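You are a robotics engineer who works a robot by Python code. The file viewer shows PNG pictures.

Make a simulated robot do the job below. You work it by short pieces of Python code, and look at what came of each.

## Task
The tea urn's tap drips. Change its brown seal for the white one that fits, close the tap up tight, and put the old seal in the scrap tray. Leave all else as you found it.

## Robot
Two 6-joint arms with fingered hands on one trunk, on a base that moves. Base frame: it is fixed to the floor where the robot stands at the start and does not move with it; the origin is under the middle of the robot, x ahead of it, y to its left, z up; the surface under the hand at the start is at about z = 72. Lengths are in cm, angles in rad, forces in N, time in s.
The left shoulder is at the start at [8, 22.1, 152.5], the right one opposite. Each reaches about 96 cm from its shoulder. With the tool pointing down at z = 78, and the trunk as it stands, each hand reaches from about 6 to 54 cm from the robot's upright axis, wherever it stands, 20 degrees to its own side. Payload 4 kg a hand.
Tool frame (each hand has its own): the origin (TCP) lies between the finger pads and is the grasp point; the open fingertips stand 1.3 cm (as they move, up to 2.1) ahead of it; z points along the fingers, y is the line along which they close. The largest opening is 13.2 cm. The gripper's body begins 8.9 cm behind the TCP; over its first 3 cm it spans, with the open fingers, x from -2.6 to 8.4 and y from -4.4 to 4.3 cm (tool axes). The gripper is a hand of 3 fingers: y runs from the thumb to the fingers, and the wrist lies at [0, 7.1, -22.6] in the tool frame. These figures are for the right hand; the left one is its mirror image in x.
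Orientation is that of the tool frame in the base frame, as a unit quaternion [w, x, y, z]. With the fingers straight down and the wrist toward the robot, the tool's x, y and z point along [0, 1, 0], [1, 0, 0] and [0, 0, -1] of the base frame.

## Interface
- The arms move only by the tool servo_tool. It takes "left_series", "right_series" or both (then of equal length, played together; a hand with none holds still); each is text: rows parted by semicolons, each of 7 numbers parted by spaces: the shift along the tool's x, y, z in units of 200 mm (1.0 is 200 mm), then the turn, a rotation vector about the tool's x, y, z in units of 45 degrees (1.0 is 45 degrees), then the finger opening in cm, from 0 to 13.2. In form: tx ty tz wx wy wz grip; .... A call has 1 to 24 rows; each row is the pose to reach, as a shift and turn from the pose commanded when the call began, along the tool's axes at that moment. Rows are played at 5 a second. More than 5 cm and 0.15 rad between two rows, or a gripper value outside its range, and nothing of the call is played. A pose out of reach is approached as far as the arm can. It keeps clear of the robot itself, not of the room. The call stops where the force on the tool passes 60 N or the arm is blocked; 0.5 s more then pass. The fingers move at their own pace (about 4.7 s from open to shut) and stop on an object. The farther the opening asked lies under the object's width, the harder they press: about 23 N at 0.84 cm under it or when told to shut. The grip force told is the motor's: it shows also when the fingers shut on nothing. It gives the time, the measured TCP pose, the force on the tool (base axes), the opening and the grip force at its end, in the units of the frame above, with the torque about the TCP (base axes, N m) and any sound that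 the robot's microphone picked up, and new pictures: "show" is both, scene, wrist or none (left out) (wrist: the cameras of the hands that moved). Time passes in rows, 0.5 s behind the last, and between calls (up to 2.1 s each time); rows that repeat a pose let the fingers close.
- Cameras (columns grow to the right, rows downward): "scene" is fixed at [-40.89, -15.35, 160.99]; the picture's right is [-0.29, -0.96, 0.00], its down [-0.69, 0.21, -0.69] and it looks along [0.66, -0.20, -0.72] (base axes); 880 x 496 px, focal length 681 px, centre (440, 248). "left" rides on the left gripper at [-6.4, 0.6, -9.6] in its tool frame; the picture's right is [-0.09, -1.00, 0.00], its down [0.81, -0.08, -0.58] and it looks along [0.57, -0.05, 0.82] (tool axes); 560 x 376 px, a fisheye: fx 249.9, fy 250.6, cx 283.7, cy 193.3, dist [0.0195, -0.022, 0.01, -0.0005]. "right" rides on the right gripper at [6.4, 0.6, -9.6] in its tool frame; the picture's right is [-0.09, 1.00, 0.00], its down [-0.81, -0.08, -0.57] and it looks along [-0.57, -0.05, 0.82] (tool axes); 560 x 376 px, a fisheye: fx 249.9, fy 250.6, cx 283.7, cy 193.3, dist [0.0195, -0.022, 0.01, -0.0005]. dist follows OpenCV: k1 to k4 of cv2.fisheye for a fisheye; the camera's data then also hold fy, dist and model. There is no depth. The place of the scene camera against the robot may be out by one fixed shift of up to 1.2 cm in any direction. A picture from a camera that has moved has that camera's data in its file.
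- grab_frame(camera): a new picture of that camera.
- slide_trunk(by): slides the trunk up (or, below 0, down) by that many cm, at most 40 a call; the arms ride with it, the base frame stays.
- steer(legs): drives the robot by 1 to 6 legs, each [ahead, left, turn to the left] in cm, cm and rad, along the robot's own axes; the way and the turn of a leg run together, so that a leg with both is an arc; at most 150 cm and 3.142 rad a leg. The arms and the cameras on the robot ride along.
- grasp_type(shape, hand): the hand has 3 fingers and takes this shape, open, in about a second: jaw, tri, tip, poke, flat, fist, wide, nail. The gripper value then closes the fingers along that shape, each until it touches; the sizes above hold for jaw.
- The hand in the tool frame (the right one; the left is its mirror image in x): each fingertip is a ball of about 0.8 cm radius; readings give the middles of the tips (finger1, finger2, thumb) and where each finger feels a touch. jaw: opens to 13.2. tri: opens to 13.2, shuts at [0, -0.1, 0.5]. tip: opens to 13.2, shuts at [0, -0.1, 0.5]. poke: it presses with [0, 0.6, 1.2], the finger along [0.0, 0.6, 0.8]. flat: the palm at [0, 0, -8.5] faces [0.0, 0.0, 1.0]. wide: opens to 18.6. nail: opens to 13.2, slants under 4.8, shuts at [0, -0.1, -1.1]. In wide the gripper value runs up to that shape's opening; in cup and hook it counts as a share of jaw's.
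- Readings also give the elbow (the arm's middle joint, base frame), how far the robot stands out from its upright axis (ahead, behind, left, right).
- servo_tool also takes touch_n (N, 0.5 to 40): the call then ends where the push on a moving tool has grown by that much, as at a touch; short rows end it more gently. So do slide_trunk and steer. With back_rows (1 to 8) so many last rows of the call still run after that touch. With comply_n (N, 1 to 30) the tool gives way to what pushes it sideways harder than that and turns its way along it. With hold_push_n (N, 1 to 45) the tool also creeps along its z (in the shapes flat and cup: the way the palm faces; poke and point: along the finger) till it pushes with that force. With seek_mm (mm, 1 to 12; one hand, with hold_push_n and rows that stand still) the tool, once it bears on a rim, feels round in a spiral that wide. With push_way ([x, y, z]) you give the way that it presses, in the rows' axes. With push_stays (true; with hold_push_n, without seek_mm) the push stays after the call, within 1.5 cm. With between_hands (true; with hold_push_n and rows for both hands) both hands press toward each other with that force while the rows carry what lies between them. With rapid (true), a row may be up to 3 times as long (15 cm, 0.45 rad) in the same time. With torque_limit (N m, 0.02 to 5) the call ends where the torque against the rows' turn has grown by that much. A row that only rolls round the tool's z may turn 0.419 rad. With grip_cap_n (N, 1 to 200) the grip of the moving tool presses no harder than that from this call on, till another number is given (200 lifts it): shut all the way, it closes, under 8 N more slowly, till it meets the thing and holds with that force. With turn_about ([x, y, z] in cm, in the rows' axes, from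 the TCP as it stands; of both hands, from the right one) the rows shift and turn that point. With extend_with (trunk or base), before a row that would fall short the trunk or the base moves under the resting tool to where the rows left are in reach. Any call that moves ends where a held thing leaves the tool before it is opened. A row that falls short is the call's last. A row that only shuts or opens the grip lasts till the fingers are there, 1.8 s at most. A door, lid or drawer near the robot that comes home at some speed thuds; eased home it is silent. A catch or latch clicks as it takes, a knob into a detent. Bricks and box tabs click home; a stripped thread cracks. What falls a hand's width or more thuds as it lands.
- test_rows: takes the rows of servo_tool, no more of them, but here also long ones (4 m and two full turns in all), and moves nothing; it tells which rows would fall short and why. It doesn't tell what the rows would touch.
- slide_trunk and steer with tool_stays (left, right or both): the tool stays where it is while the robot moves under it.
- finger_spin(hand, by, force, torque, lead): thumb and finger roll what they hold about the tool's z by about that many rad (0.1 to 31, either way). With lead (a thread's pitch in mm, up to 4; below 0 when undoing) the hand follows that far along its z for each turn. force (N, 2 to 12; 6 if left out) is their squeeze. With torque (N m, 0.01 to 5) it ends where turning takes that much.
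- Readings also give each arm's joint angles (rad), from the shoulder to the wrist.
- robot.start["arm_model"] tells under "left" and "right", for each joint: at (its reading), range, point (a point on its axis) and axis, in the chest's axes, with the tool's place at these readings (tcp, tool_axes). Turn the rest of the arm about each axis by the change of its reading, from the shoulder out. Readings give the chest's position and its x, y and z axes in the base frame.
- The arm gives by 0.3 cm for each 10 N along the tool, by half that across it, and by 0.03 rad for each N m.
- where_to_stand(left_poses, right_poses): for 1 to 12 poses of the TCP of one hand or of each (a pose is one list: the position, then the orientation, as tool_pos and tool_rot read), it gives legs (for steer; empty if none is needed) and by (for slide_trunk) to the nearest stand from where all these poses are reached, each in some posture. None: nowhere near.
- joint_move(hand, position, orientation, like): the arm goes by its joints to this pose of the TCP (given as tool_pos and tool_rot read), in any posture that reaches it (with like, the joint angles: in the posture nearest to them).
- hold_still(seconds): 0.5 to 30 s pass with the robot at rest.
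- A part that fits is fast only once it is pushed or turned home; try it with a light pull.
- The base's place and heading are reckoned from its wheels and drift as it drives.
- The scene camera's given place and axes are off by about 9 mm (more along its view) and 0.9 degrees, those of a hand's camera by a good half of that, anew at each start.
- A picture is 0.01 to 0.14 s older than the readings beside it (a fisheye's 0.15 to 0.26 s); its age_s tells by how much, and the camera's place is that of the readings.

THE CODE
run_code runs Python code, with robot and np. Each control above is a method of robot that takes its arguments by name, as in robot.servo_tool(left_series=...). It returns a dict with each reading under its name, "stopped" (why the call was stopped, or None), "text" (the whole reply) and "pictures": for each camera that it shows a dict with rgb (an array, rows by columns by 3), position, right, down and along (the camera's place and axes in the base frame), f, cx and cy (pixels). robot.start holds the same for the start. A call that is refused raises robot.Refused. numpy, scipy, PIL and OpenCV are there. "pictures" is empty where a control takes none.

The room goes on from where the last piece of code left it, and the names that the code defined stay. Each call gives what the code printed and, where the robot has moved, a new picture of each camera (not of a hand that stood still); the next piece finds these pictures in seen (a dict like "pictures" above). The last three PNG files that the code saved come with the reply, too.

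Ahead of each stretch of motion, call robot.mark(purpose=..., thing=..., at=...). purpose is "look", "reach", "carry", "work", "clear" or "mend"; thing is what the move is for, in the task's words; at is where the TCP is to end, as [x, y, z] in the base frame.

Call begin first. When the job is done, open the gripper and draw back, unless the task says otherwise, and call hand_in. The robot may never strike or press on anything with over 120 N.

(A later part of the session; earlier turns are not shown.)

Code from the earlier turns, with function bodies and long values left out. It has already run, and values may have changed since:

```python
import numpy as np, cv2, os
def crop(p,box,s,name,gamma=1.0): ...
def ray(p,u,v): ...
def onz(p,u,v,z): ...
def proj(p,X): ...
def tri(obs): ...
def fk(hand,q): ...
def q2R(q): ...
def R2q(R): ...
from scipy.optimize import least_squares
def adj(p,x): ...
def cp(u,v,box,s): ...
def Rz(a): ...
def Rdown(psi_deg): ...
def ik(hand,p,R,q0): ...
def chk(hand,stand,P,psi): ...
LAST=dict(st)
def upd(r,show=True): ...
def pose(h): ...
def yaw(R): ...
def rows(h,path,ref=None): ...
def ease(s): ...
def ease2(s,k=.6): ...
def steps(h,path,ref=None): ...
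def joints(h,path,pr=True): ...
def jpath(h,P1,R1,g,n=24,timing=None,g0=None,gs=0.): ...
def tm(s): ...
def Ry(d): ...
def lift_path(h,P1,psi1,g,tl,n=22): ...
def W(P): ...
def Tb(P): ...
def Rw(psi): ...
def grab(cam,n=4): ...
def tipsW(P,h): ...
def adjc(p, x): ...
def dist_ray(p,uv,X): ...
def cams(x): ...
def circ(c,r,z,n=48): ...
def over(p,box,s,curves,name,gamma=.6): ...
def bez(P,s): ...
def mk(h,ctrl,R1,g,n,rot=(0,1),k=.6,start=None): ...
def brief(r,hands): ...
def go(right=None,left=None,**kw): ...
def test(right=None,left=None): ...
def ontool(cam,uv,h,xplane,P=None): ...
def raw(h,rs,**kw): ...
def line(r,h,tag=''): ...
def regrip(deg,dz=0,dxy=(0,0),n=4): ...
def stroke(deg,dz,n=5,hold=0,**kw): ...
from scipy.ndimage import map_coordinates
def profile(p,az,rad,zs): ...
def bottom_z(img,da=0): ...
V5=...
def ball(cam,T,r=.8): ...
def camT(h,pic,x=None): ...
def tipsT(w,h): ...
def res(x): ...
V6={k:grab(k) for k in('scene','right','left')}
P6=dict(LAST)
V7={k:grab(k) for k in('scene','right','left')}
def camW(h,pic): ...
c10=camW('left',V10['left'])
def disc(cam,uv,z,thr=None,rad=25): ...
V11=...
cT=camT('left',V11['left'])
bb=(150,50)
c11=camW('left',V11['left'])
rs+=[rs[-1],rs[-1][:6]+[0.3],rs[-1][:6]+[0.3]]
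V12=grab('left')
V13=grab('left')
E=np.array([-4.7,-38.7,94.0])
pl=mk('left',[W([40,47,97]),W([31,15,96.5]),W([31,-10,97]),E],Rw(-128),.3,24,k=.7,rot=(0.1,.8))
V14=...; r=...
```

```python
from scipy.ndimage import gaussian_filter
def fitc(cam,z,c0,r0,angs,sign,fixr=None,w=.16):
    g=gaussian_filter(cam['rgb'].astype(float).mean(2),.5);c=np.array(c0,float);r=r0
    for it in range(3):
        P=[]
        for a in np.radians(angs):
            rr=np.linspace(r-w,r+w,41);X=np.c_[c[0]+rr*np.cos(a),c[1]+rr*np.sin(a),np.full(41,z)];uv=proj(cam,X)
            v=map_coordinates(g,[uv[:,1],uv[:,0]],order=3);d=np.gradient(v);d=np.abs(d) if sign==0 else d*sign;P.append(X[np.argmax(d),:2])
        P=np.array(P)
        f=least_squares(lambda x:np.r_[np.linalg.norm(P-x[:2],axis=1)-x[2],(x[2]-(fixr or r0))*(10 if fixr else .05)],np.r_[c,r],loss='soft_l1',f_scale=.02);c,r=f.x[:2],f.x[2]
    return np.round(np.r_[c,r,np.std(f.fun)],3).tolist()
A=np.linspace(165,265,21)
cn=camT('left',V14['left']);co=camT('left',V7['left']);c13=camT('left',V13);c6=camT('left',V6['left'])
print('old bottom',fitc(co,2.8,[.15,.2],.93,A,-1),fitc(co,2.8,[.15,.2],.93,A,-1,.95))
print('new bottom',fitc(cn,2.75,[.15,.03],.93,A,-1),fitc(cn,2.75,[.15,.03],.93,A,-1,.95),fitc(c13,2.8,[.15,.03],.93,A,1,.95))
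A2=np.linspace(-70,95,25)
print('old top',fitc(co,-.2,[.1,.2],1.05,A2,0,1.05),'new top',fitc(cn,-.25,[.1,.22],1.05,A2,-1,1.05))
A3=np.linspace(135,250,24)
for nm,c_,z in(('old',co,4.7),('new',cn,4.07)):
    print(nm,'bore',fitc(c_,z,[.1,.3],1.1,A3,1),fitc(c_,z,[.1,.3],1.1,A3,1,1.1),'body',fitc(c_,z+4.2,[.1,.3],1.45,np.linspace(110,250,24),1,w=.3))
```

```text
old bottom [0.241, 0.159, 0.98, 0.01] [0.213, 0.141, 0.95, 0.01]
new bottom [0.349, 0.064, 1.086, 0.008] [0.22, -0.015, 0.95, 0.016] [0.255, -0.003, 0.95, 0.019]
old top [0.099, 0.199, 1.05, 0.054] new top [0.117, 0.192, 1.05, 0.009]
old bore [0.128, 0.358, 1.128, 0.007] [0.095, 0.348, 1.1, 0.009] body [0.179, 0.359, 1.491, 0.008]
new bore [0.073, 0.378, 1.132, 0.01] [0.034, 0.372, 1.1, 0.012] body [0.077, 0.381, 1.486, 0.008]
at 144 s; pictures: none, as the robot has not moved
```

```python
robot.mark(purpose='carry',thing="the white seal that fits",at=list(P6['left_tool_pos']))
rs=[[-.13*e,.37*e,z,-3.6*e,-.8*e,0,.3] for e,z in((.35,.15),(.75,.4),(1,.7),(1,1.0),(1,1.3),(1,1.6),(1,1.9),(1,2.15),(1,2.35),(1,2.5),(1,2.65),(1,2.8),(1,2.95))]
r=raw('left',rs,turn_about=[.2,0,2.75],touch_n=5);brief(r,['left']);line(r,'left')
V15={k:grab(k) for k in('scene','left','right')};P15=dict(LAST)
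a=np.hstack([V6['left']['rgb'][95:220,240:320],V15['left']['rgb'][95:220,240:320]]);crop(a,(0,0,160,125),8,'a.png',.55)
a=np.hstack([V6['right']['rgb'][150:235,495:560],V15['right']['rgb'][150:235,495:560]]);crop(a,(0,0,130,85),10,'b.png',.55)
```

```text
clock: 146.7
left_tool_pos: [-4.76, -38.66, 91.18]
left_tool_rot: [-0.013, -0.606, 0.795, 0.025]
left_wrist_force: [-0.7, -1.8, 2.8]
left_moment: [-0.03, 0.01, 0.0]
left_gripper_width: 1.34
left_grip_force: 11.8
left_shape: jaw
left_fingertips: [[-1.2, 1.2, 0.37], [1.15, 1.31, 0.57], [0.01, -1.4, 0.32]]
left_touch: [[-0.77, 0.91, 0.42], [0.67, 0.99, 0.67], [0.15, -0.9, 0.38]]
left_joint angles: [-1.052, 0.572, 0.0, 0.848, -0.592, -1.674, -1.18]
left_elbow: [9.84, -10.67, 122.87]
left joints allow a turn about the tool's z of: [1.745, -0.698]
trunk travel left (down, up): [-77.8, 6.2]
left table frame [ 33.83 -19.31  91.18] psi -128.1 z axis [-2.4  -2.16]
 t 146.7 p [ -4.76 -38.66  91.18] psi -128.1 F [-0.7, -1.8, 2.8] M [-0.03, 0.01, 0.0] w 1.34 11.8 c [0.02 0.19] ax [ -4.97 -38.62  90.77] stop None {}
at 147 s; pictures: scene, left, a.png, b.png
```

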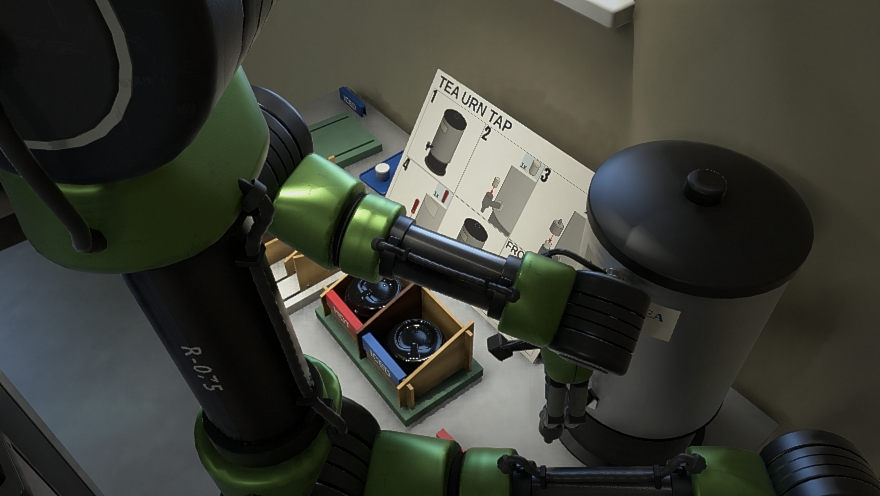

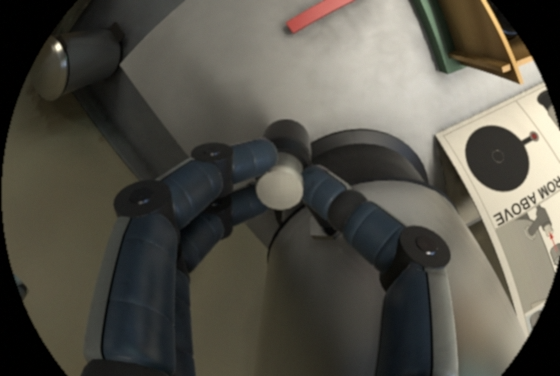

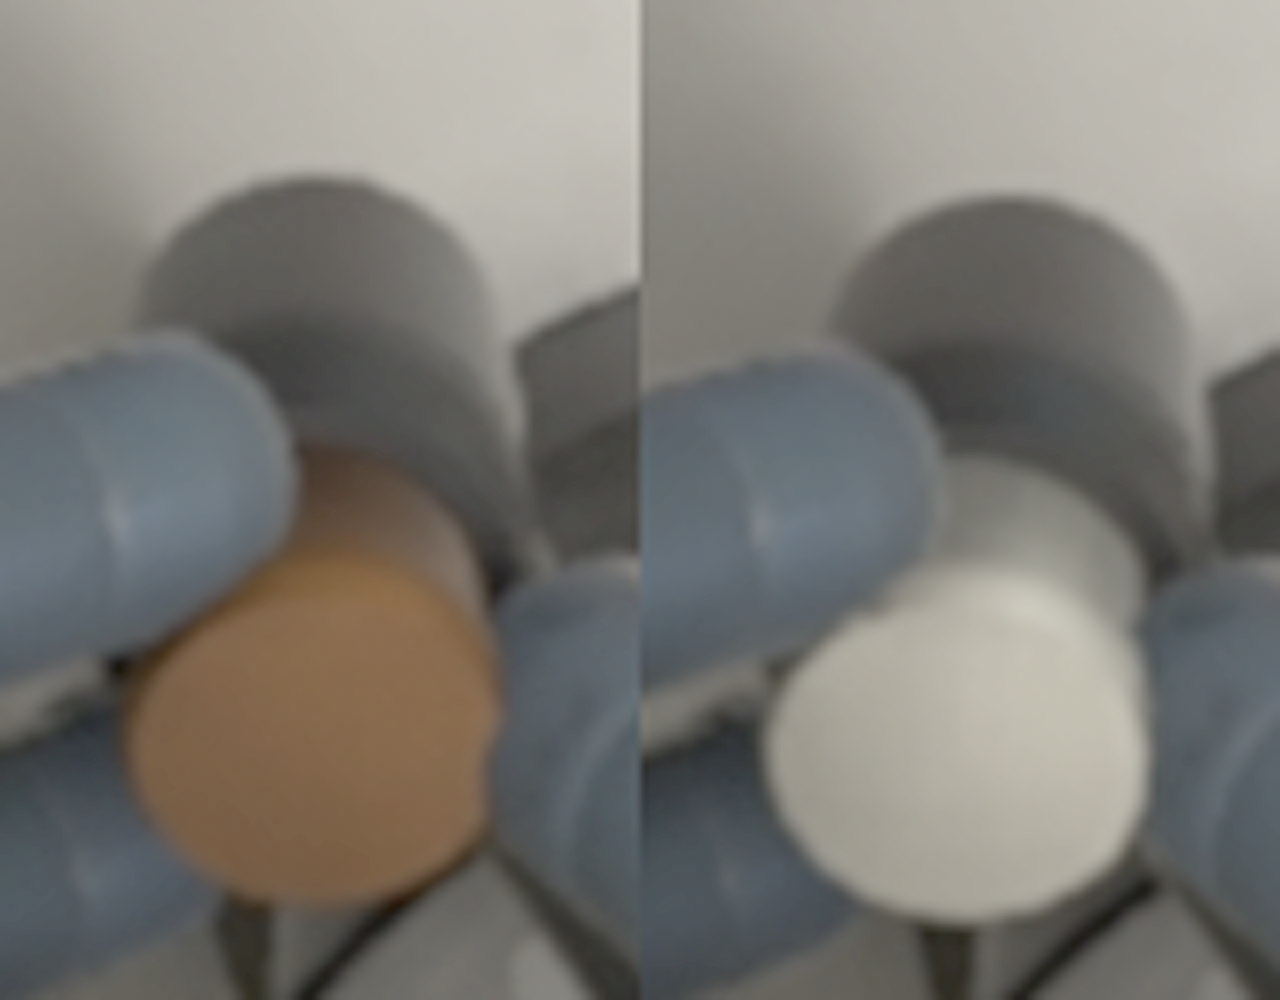

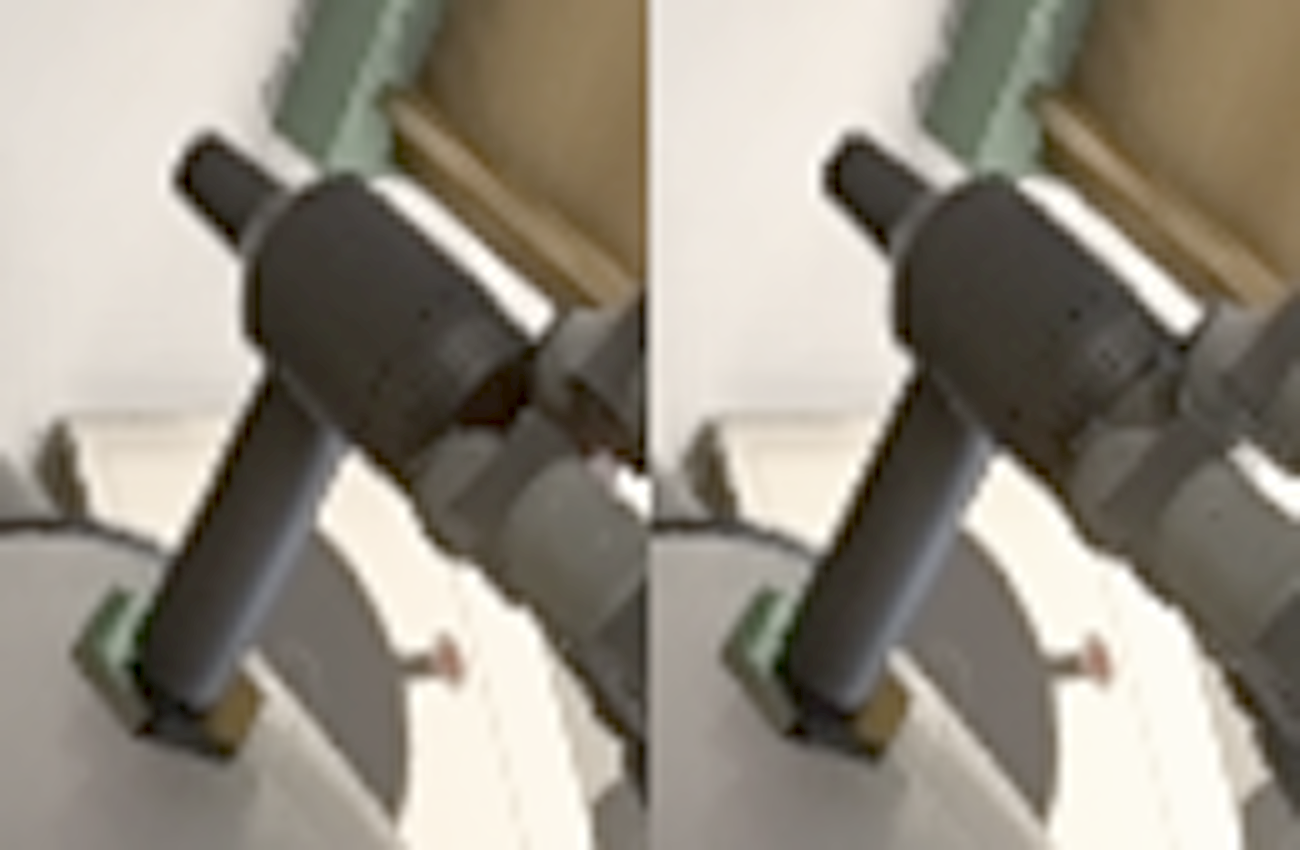

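```python
p,R=pose('left');dn=R.T@[0,0,-1.]
robot.mark(purpose='work',thing="the white seal that fits",at=list(p-[0,0,.1]))
rs=[list(dn*z)+[0,0,0,.3] for z in(.12,.24,.33,.33,.33)]
r=raw('left',rs);brief(r,['left']);line(r,'left')
V16={k:grab(k) for k in('left','right')};P16=dict(LAST)
a=np.hstack([V15['left']['rgb'][95:220,240:320],V16['left']['rgb'][95:220,240:320]]);crop(a,(0,0,160,125),8,'a.png',.55)
a=np.hstack([V15['right']['rgb'][150:235,495:560],V16['right']['rgb'][150:235,495:560]]);crop(a,(0,0,130,85),10,'b.png',.55)
```

```text
clock: 147.7
left_tool_pos: [-4.78, -38.65, 91.14]
left_tool_rot: [-0.015, -0.605, 0.795, 0.025]
left_wrist_force: [0.6, -1.6, 8.5]
left_mean force: [0.34, -2.12, 8.61]
left_moment: [0.04, 0.03, -0.02]
left_gripper_width: 1.39
left_grip_force: 12.4
left_shape: jaw
left_fingertips: [[-1.2, 1.2, 0.37], [1.2, 1.34, 0.42], [0.01, -1.4, 0.32]]
left_touch: [[-0.72, 0.92, 0.5], [0.71, 1.02, 0.65], [0.16, -0.78, 0.43]]
left_joint angles: [-1.054, 0.572, 0.0, 0.846, -0.592, -1.67, -1.178]
left_elbow: [9.84, -10.67, 122.87]
left joints allow a turn about the tool's z of: [1.745, -0.698]
trunk travel left (down, up): [-77.8, 6.2]
left table frame [ 33.81 -19.33  91.14] psi -128.1 z axis [-2.34 -2.38]
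 t 147.7 p [ -4.78 -38.65  91.14] psi -128.1 F [0.34, -2.12, 8.61] M [0.04, 0.03, -0.02] w 1.39 12.4 c [0.06 0.21] ax [ -5.01 -38.65  90.78] stop None {}
at 148 s; pictures: scene, a.png, b.png
```

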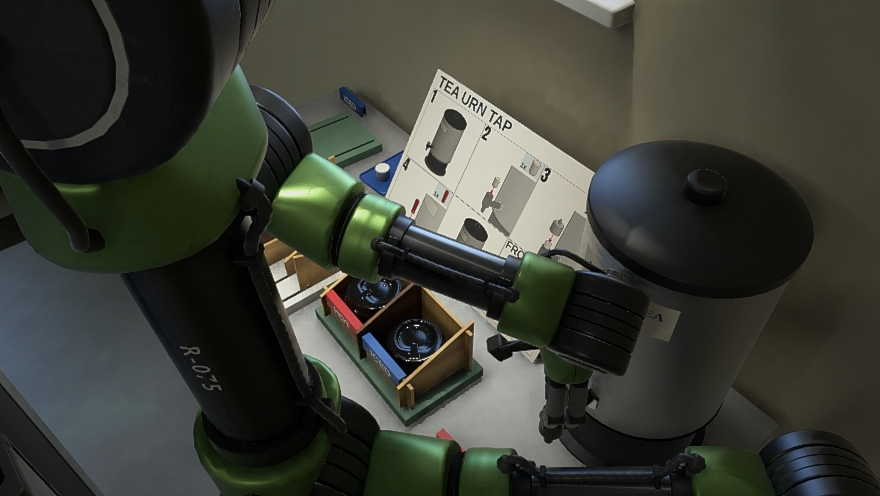

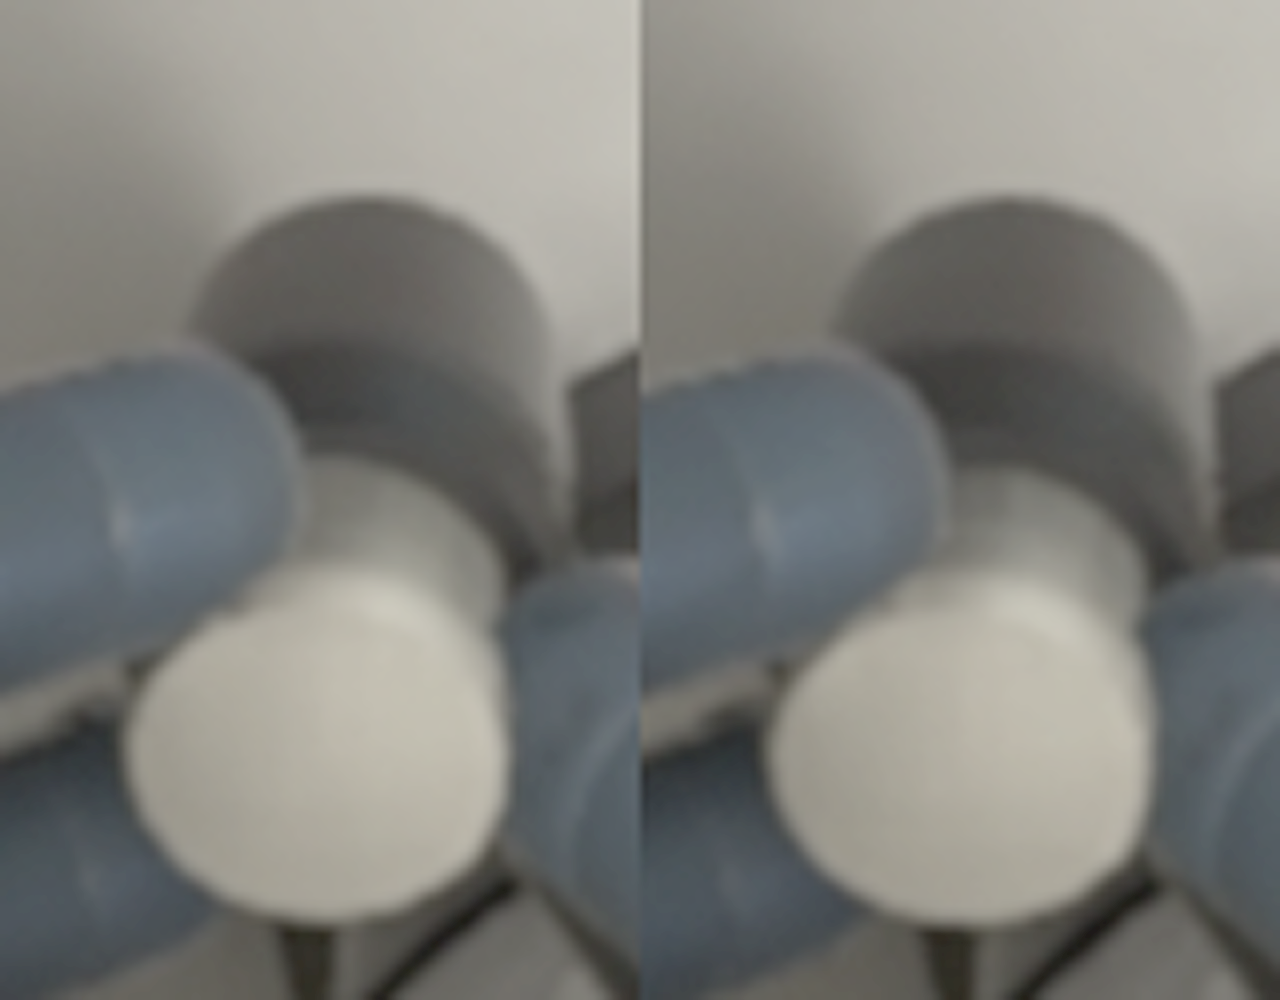

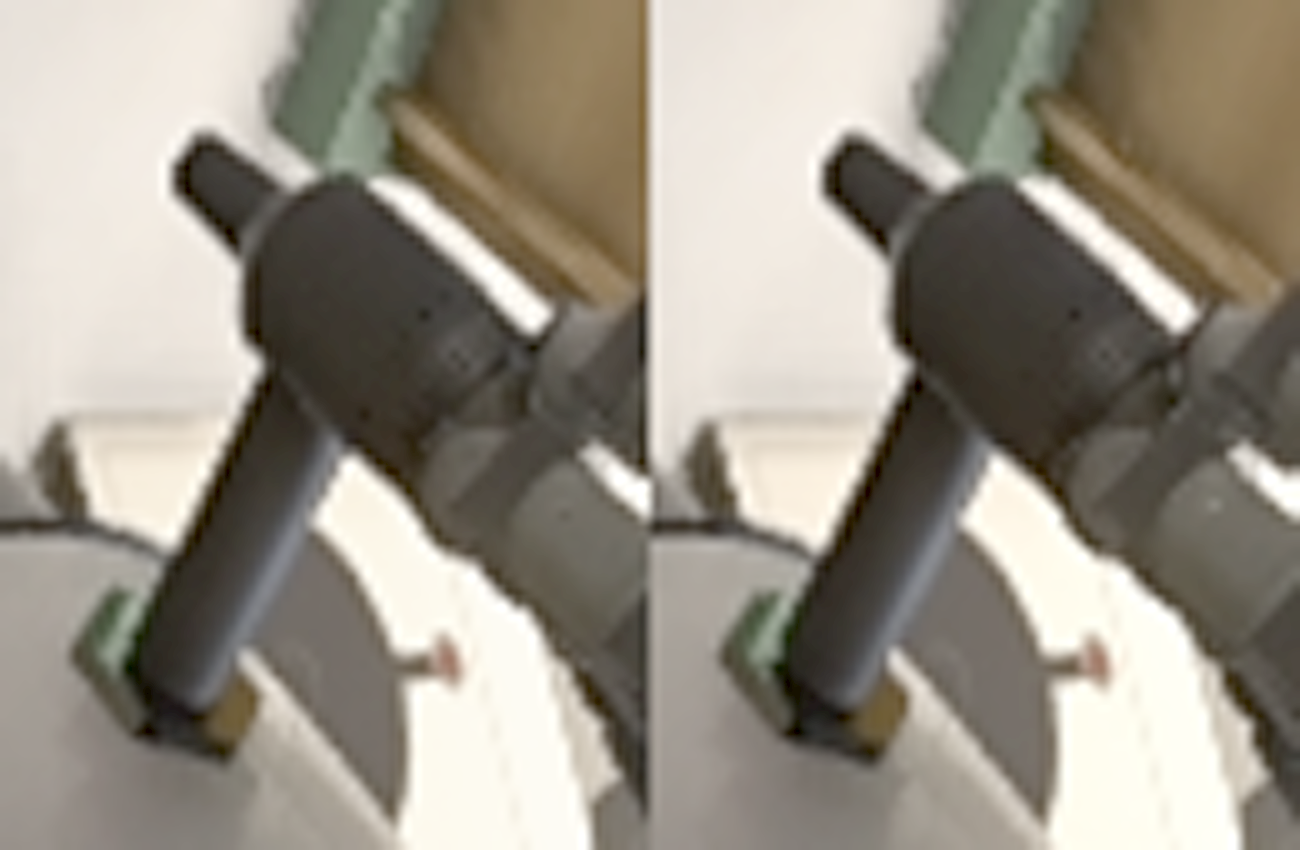

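```python
rs=[list(-dn*z)+[0,0,0,.3] for z in(.25,.5,.66,.66,.66)]
r=raw('left',rs);brief(r,['left']);line(r,'left')
V17={k:grab(k) for k in('left','right')};P17=dict(LAST)
a=np.hstack([V16['left']['rgb'][95:220,240:320],V17['left']['rgb'][95:220,240:320]]);crop(a,(0,0,160,125),8,'a.png',.55)
```

```text
clock: 148.8
left_tool_pos: [-4.84, -38.62, 91.22]
left_tool_rot: [-0.014, -0.605, 0.796, 0.025]
left_wrist_force: [1.1, -1.4, -0.9]
left_mean force: [0.16, -2.21, -0.57]
left_moment: [-0.05, 0.0, -0.02]
left_gripper_width: 1.4
left_grip_force: 11.6
left_shape: jaw
left_fingertips: [[-1.2, 1.2, 0.37], [1.19, 1.33, 0.52], [0.01, -1.4, 0.32]]
left_touch: [[-0.72, 0.88, 0.37], [0.66, 1.0, 0.42], [0.1, -0.82, 0.39]]
left_joint angles: [-1.054, 0.569, 0.0, 0.857, -0.592, -1.679, -1.183]
left_elbow: [10.05, -10.36, 122.96]
left joints allow a turn about the tool's z of: [1.745, -0.873]
trunk travel left (down, up): [-77.8, 6.2]
left table frame [ 33.76 -19.37  91.22] psi -128.2 z axis [-2.37 -2.27]
 t 148.8 p [ -4.84 -38.62  91.22] psi -128.2 F [0.16, -2.21, -0.57] M [-0.05, 0.0, -0.02] w 1.4 11.6 c [0.05 0.2 ] ax [ -5.07 -38.61  90.83] stop None {}
at 149 s; pictures: scene, a.png
```

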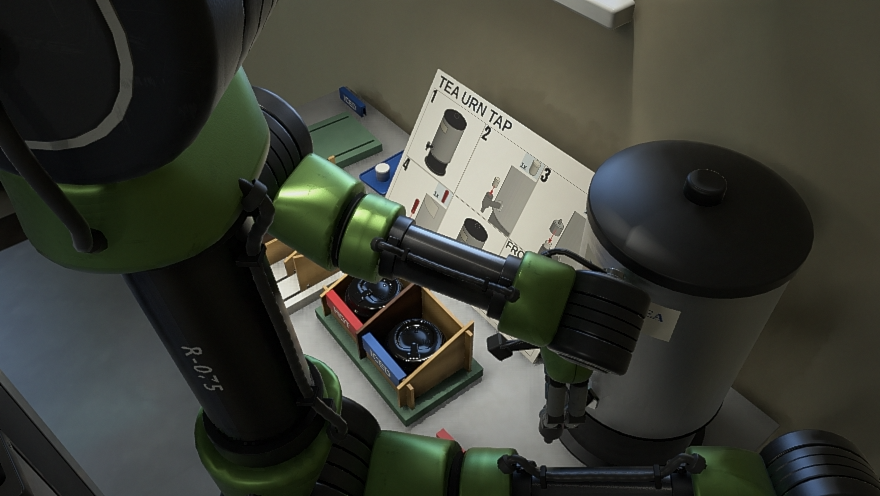

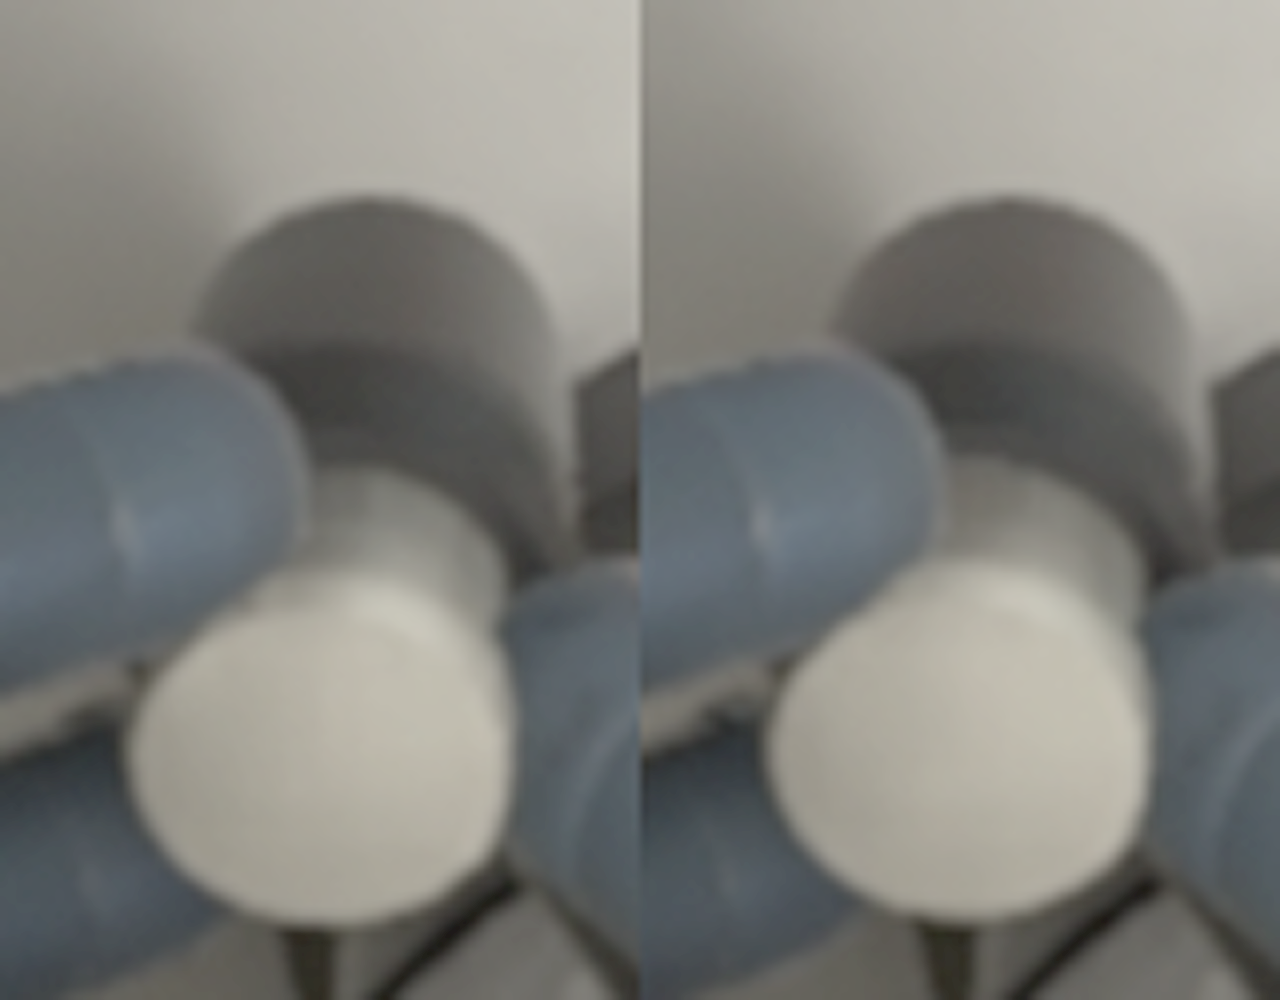

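```python
rs=[list(-dn*z)+[0,0,0,.3] for z in(.13,.25,.25,.25,.25)]
r=raw('left',rs);brief(r,['left']);line(r,'left')
V18={k:grab(k) for k in('left','right')};P18=dict(LAST)
a=np.hstack([V17['left']['rgb'][95:220,240:320],V18['left']['rgb'][95:220,240:320]]);crop(a,(0,0,160,125),8,'a.png',.55)
for V in(V6,V15,V16,V17,V18): print(V['left']['position'])
```

```text
clock: 149.9
left_tool_pos: [-4.86, -38.65, 91.5]
left_tool_rot: [-0.014, -0.605, 0.796, 0.025]
left_wrist_force: [0.3, -2.0, -1.7]
left_mean force: [0.16, -2.12, -0.98]
left_moment: [-0.01, -0.02, -0.01]
left_gripper_width: 1.4
left_grip_force: 11.8
left_shape: jaw
left_fingertips: [[-1.2, 1.2, 0.37], [1.19, 1.33, 0.52], [0.01, -1.4, 0.32]]
left_touch: [[-0.66, 0.91, 0.31], [0.72, 1.0, 0.5], [0.14, -0.8, 0.36]]
left_joint angles: [-1.054, 0.565, 0.0, 0.873, -0.593, -1.689, -1.189]
left_elbow: [9.7, -10.31, 122.83]
left joints allow a turn about the tool's z of: [1.745, -0.873]
trunk travel left (down, up): [-77.8, 6.2]
left table frame [ 33.78 -19.4   91.5 ] psi -128.2 z axis [-2.37 -2.27]
 t 149.9 p [ -4.86 -38.65  91.5 ] psi -128.2 F [0.16, -2.12, -0.98] M [-0.01, -0.02, -0.01] w 1.4 11.8 c [0.05 0.2 ] ax [ -5.09 -38.64  91.11] stop None {}
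[ -3.51 -32.56 101.06]
[ -3.09 -32.7  100.88]
[ -3.09 -32.5  100.89]
[ -3.21 -32.51 101.05]
[ -3.16 -32.52 101.29]
at 150 s; pictures: scene, left, a.png
```

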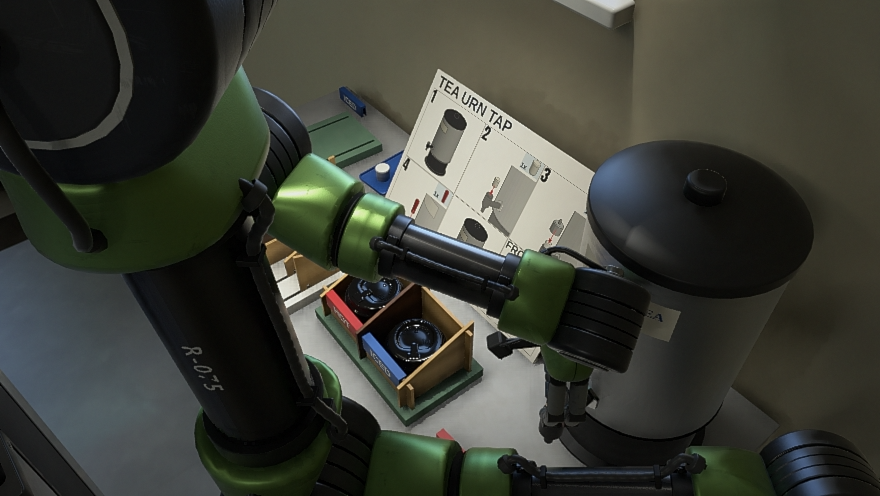

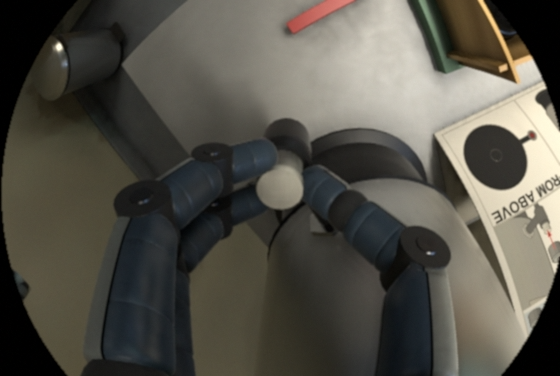

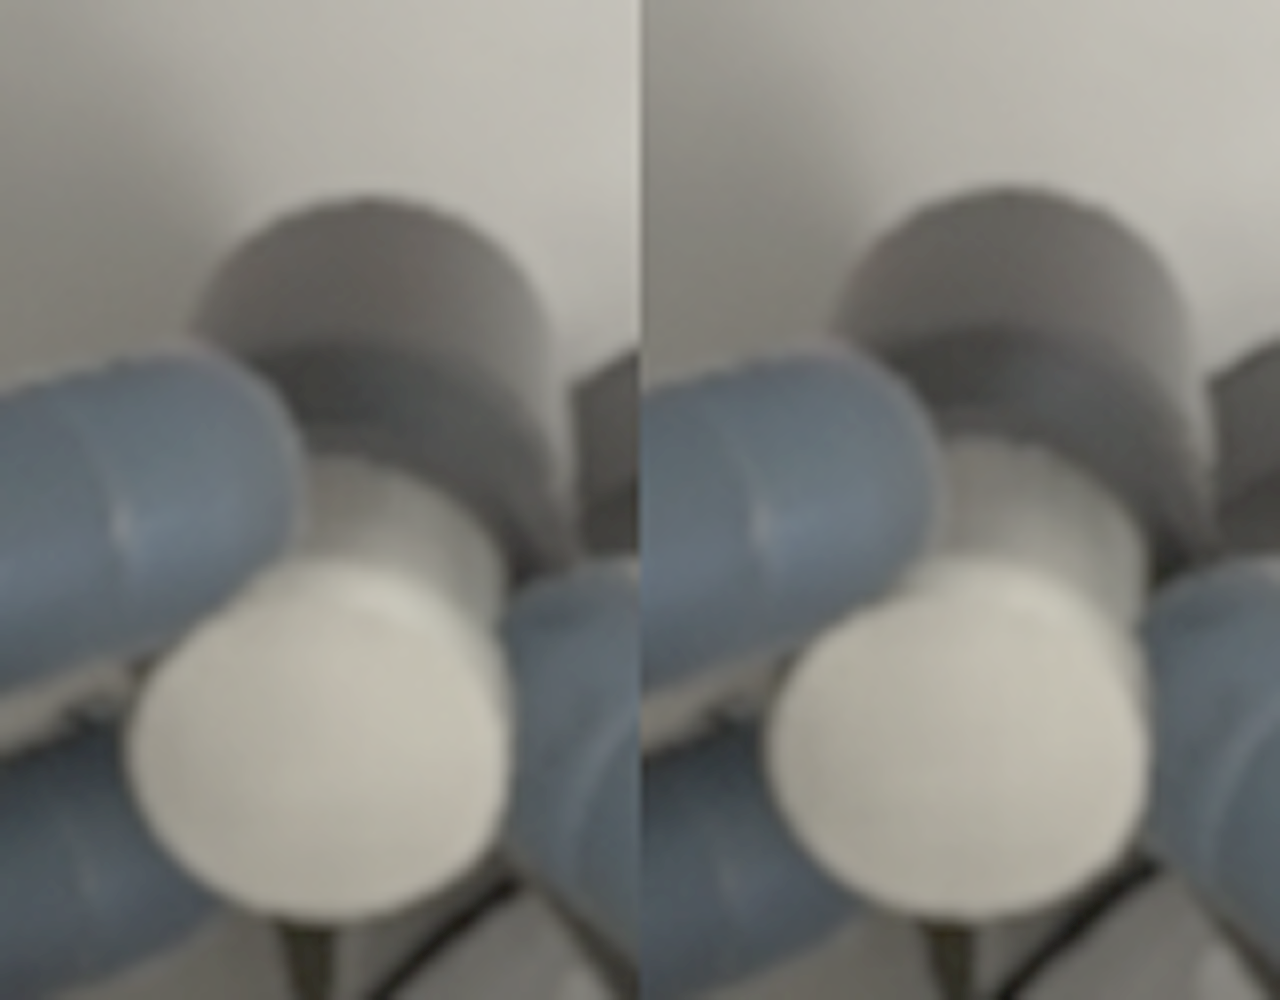

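```python
A4=np.linspace(110,250,24)
for nm,V,zt in(('old free',V5,3.1),('old gripped',V6,-.2),('old lifted',V7,3.1),('new in',V15,-.3),('new pressed',V16,-.35),('new up',V18,0.)):
    c_=camT('left',V['left']);tl=-.06 if 'new' in nm else 0
    top=fitc(c_,zt if nm!='old lifted' else -.2,[.05,.1] if nm=='old free' else [.1,.2],1.05,np.linspace(-60,95,25),0,1.05)
    # use the red-minus-blue channel for the brown seal
    if 'old' in nm:
        q=dict(c_);im=c_['rgb'].astype(float);q['rgb']=np.repeat((im[:,:,0]-im[:,:,2])[:,:,None],3,2)
        top=fitc(q,zt if nm!='old lifted' else -.2,[.05,.1] if nm=='old free' else [.1,.2],1.05,np.linspace(-60,95,25),-1,1.05)
    print(nm,'top',top,'body',fitc(c_,zt+5.8,[.1,.25+tl*6],1.48,np.linspace(125,250,24),1,1.48,w=.3))
a=np.hstack([V5['left']['rgb'][95:220,240:320],V6['left']['rgb'][95:220,240:320]]);crop(a,(0,0,160,125),8,'a.png',.45)
```

```text
old free top [-0.041, 0.073, 1.05, 0.012] body [-0.002, 0.088, 1.48, 0.009]
old gripped top [0.101, 0.212, 1.05, 0.015] body [0.099, 0.319, 1.48, 0.006]
old lifted top [0.102, 0.225, 1.05, 0.013] body [0.168, 0.357, 1.48, 0.008]
new in top [0.127, 0.181, 1.05, 0.01] body [0.19, -0.114, 1.48, 0.007]
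new pressed top [0.114, 0.158, 1.05, 0.01] body [0.176, -0.146, 1.48, 0.009]
new up top [0.351, 0.166, 1.051, 0.017] body [0.213, -0.146, 1.48, 0.006]
at 150 s; pictures: a.png
```

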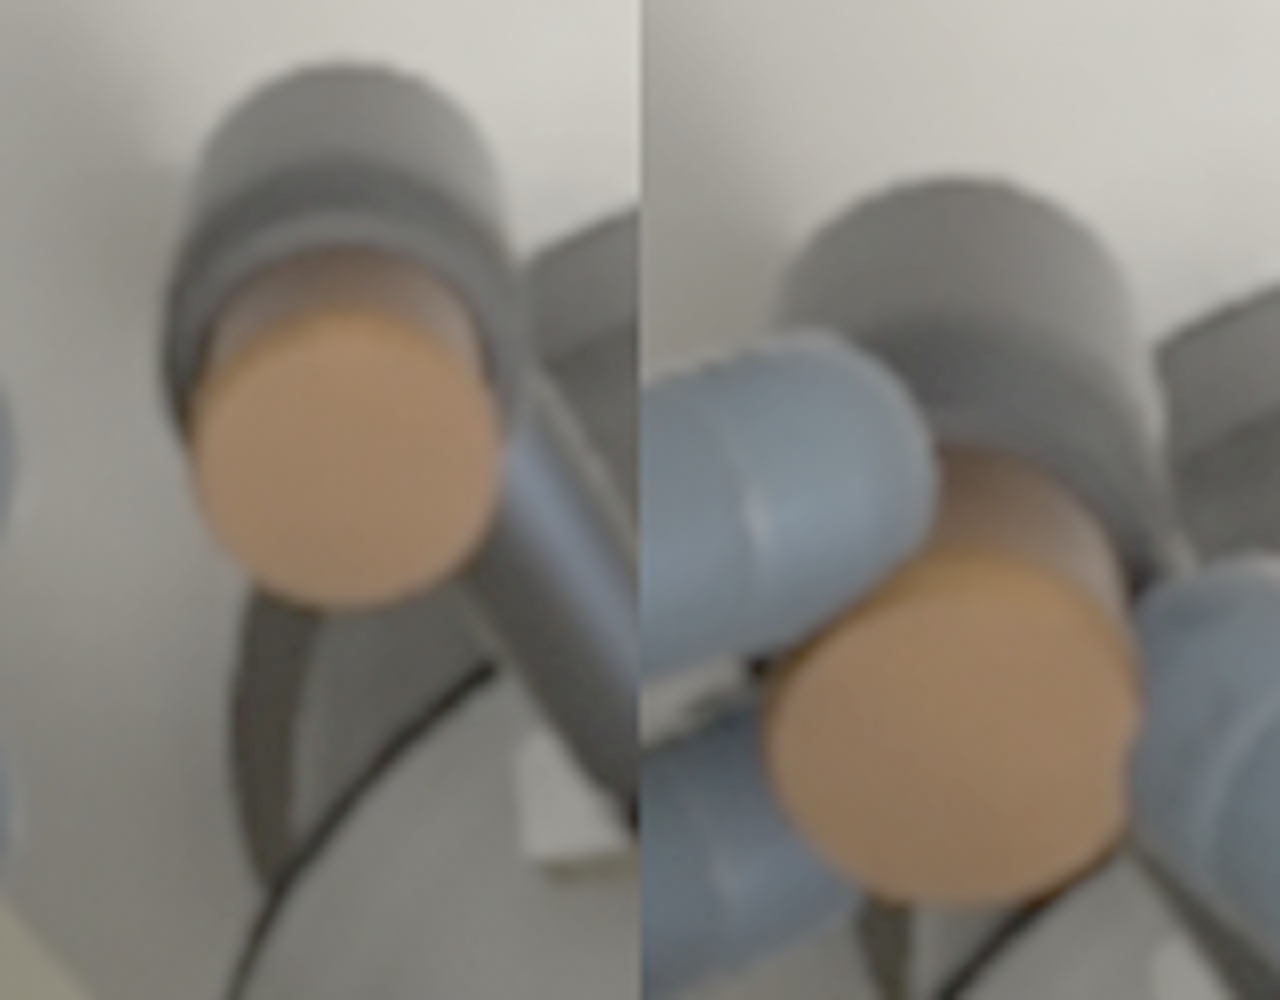

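```python
p,R=pose('left')
rs=[list(R.T@[0,-.13*e,-z])+[0,0,0,.3] for e,z in((.6,.15),(1,.4),(1,.65),(1,.85),(1,.85),(1,.85))]
r=raw('left',rs);brief(r,['left']);line(r,'left')
V19={k:grab(k) for k in('left','right')};P19=dict(LAST)
a=np.hstack([V16['left']['rgb'][95:220,240:320],V19['left']['rgb'][95:220,240:320]]);crop(a,(0,0,160,125),8,'a.png',.55)
```

```text
clock: 151.2
left_tool_pos: [-4.84, -38.6, 91.14]
left_tool_rot: [-0.014, -0.605, 0.796, 0.025]
left_wrist_force: [1.0, 2.4, 7.3]
left_mean force: [-0.11, 1.58, 7.17]
left_moment: [0.02, 0.04, -0.03]
left_gripper_width: 1.38
left_grip_force: 11.9
left_shape: jaw
left_fingertips: [[-1.2, 1.2, 0.37], [1.24, 1.28, 0.43], [0.01, -1.4, 0.32]]
left_touch: [[-0.71, 0.94, 0.4], [0.86, 1.07, 0.82], [0.1, -0.82, 0.25]]
left_joint angles: [-1.051, 0.578, 0.0, 0.838, -0.59, -1.669, -1.18]
left_elbow: [9.8, -10.7, 123.28]
left joints allow a turn about the tool's z of: [1.745, -0.698]
trunk travel left (down, up): [-77.8, 6.2]
left table frame [ 33.74 -19.36  91.14] psi -128.2 z axis [-2.37 -2.27]
 t 151.2 p [ -4.84 -38.6   91.14] psi -128.2 F [-0.11, 1.58, 7.17] M [0.02, 0.04, -0.03] w 1.38 11.9 c [0.05 0.2 ] ax [ -5.07 -38.59  90.78] stop None {}
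at 151 s; pictures: scene, left, a.png
```

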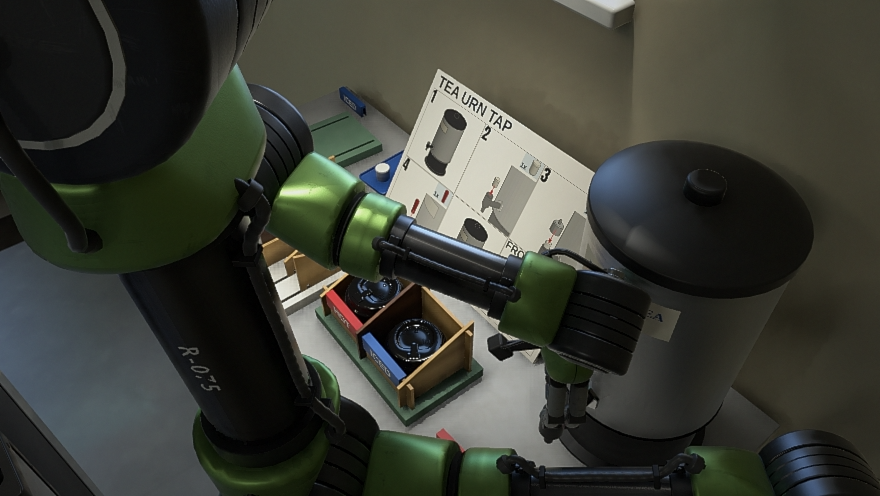

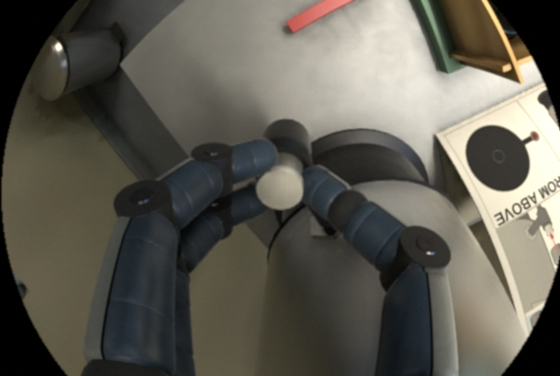

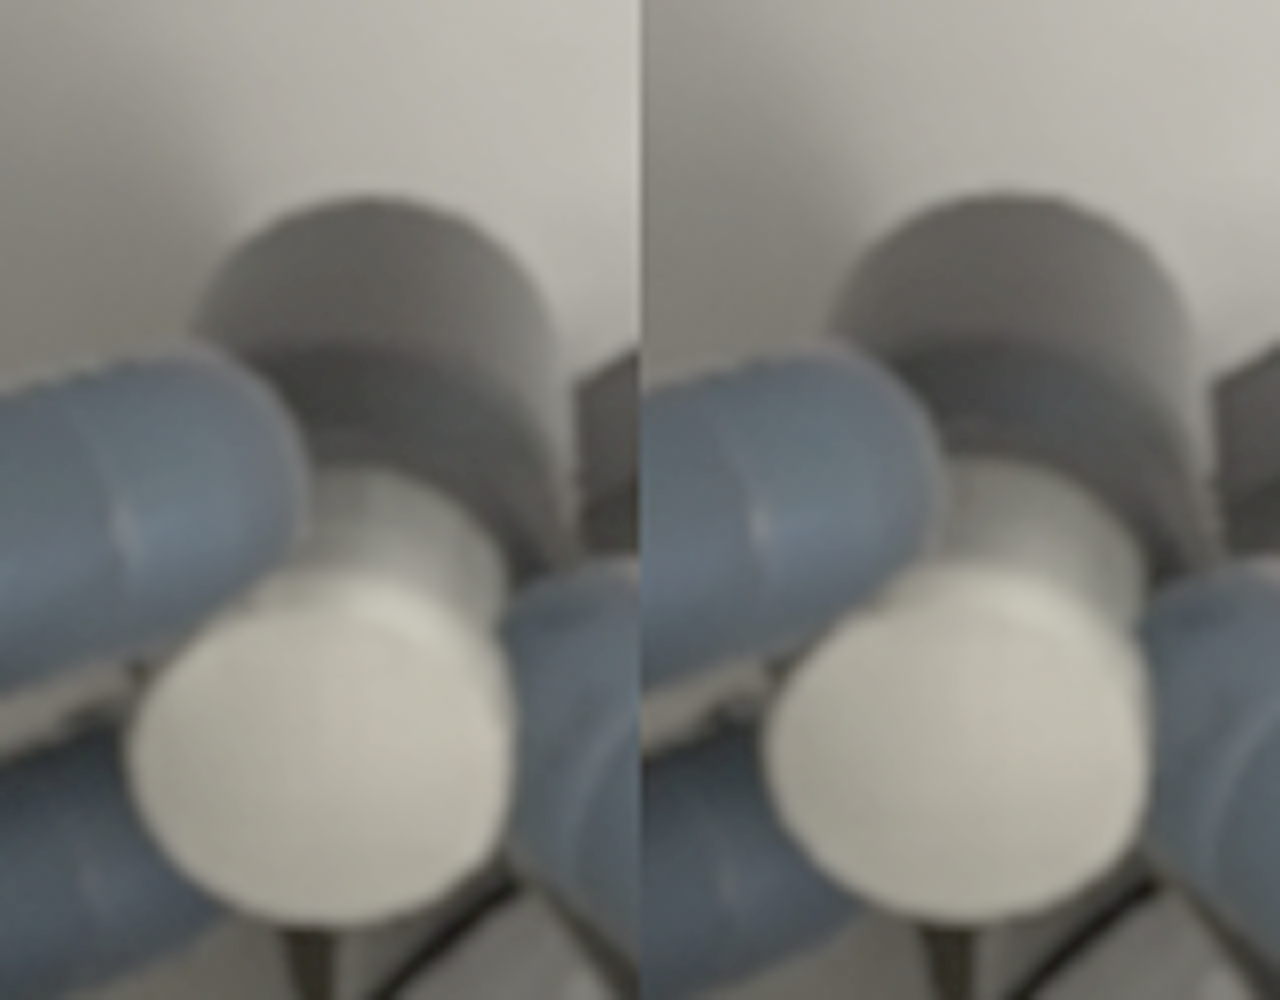

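```python
p,R=pose('left')
robot.mark(purpose='clear',thing="the white seal that fits",at=list(p+[0,0,3.4]))
rs=[[0,0,0,0,0,0,3.3]]+[list(R.T@[0,0,3.8*e])+[3.6*e,.8*e,0,3.3] for e in[ease2(i/5,.7) for i in range(1,6)]]
r=raw('left',rs);brief(r,['left'])
V20={k:grab(k) for k in('left','right','scene')};P20=dict(LAST)
a=np.hstack([V5['left']['rgb'][95:220,240:320],V20['left']['rgb'][95:220,240:320]]);crop(a,(0,0,160,125),8,'a.png',.55)
a=np.hstack([V5['right']['rgb'][150:235,495:560],V20['right']['rgb'][150:235,495:560]]);crop(a,(0,0,130,85),10,'b.png',.9)
```

```text
clock: 154.6
left_tool_pos: [-4.85, -38.6, 94.43]
left_tool_rot: [0.0, -0.605, 0.796, -0.002]
left_wrist_force: [-0.6, -1.1, -0.5]
left_moment: [0.01, -0.02, -0.03]
left_gripper_width: 3.24
left_grip_force: 0.0
left_shape: jaw
left_fingertips: [[-1.24, 2.53, 0.59], [1.25, 2.46, 0.55], [-0.02, -2.58, 0.36]]
left_joint angles: [-1.077, 0.56, 0.0, 0.955, -0.653, -1.78, -1.22]
left_elbow: [9.42, -9.81, 122.89]
left joints allow a turn about the tool's z of: [1.745, -4.189]
trunk travel left (down, up): [-77.7, 6.3]
left table frame [ 33.74 -19.37  94.43] psi -128.2 z axis [0.22 0.06]
at 155 s; pictures: scene, left, a.png, b.png
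```

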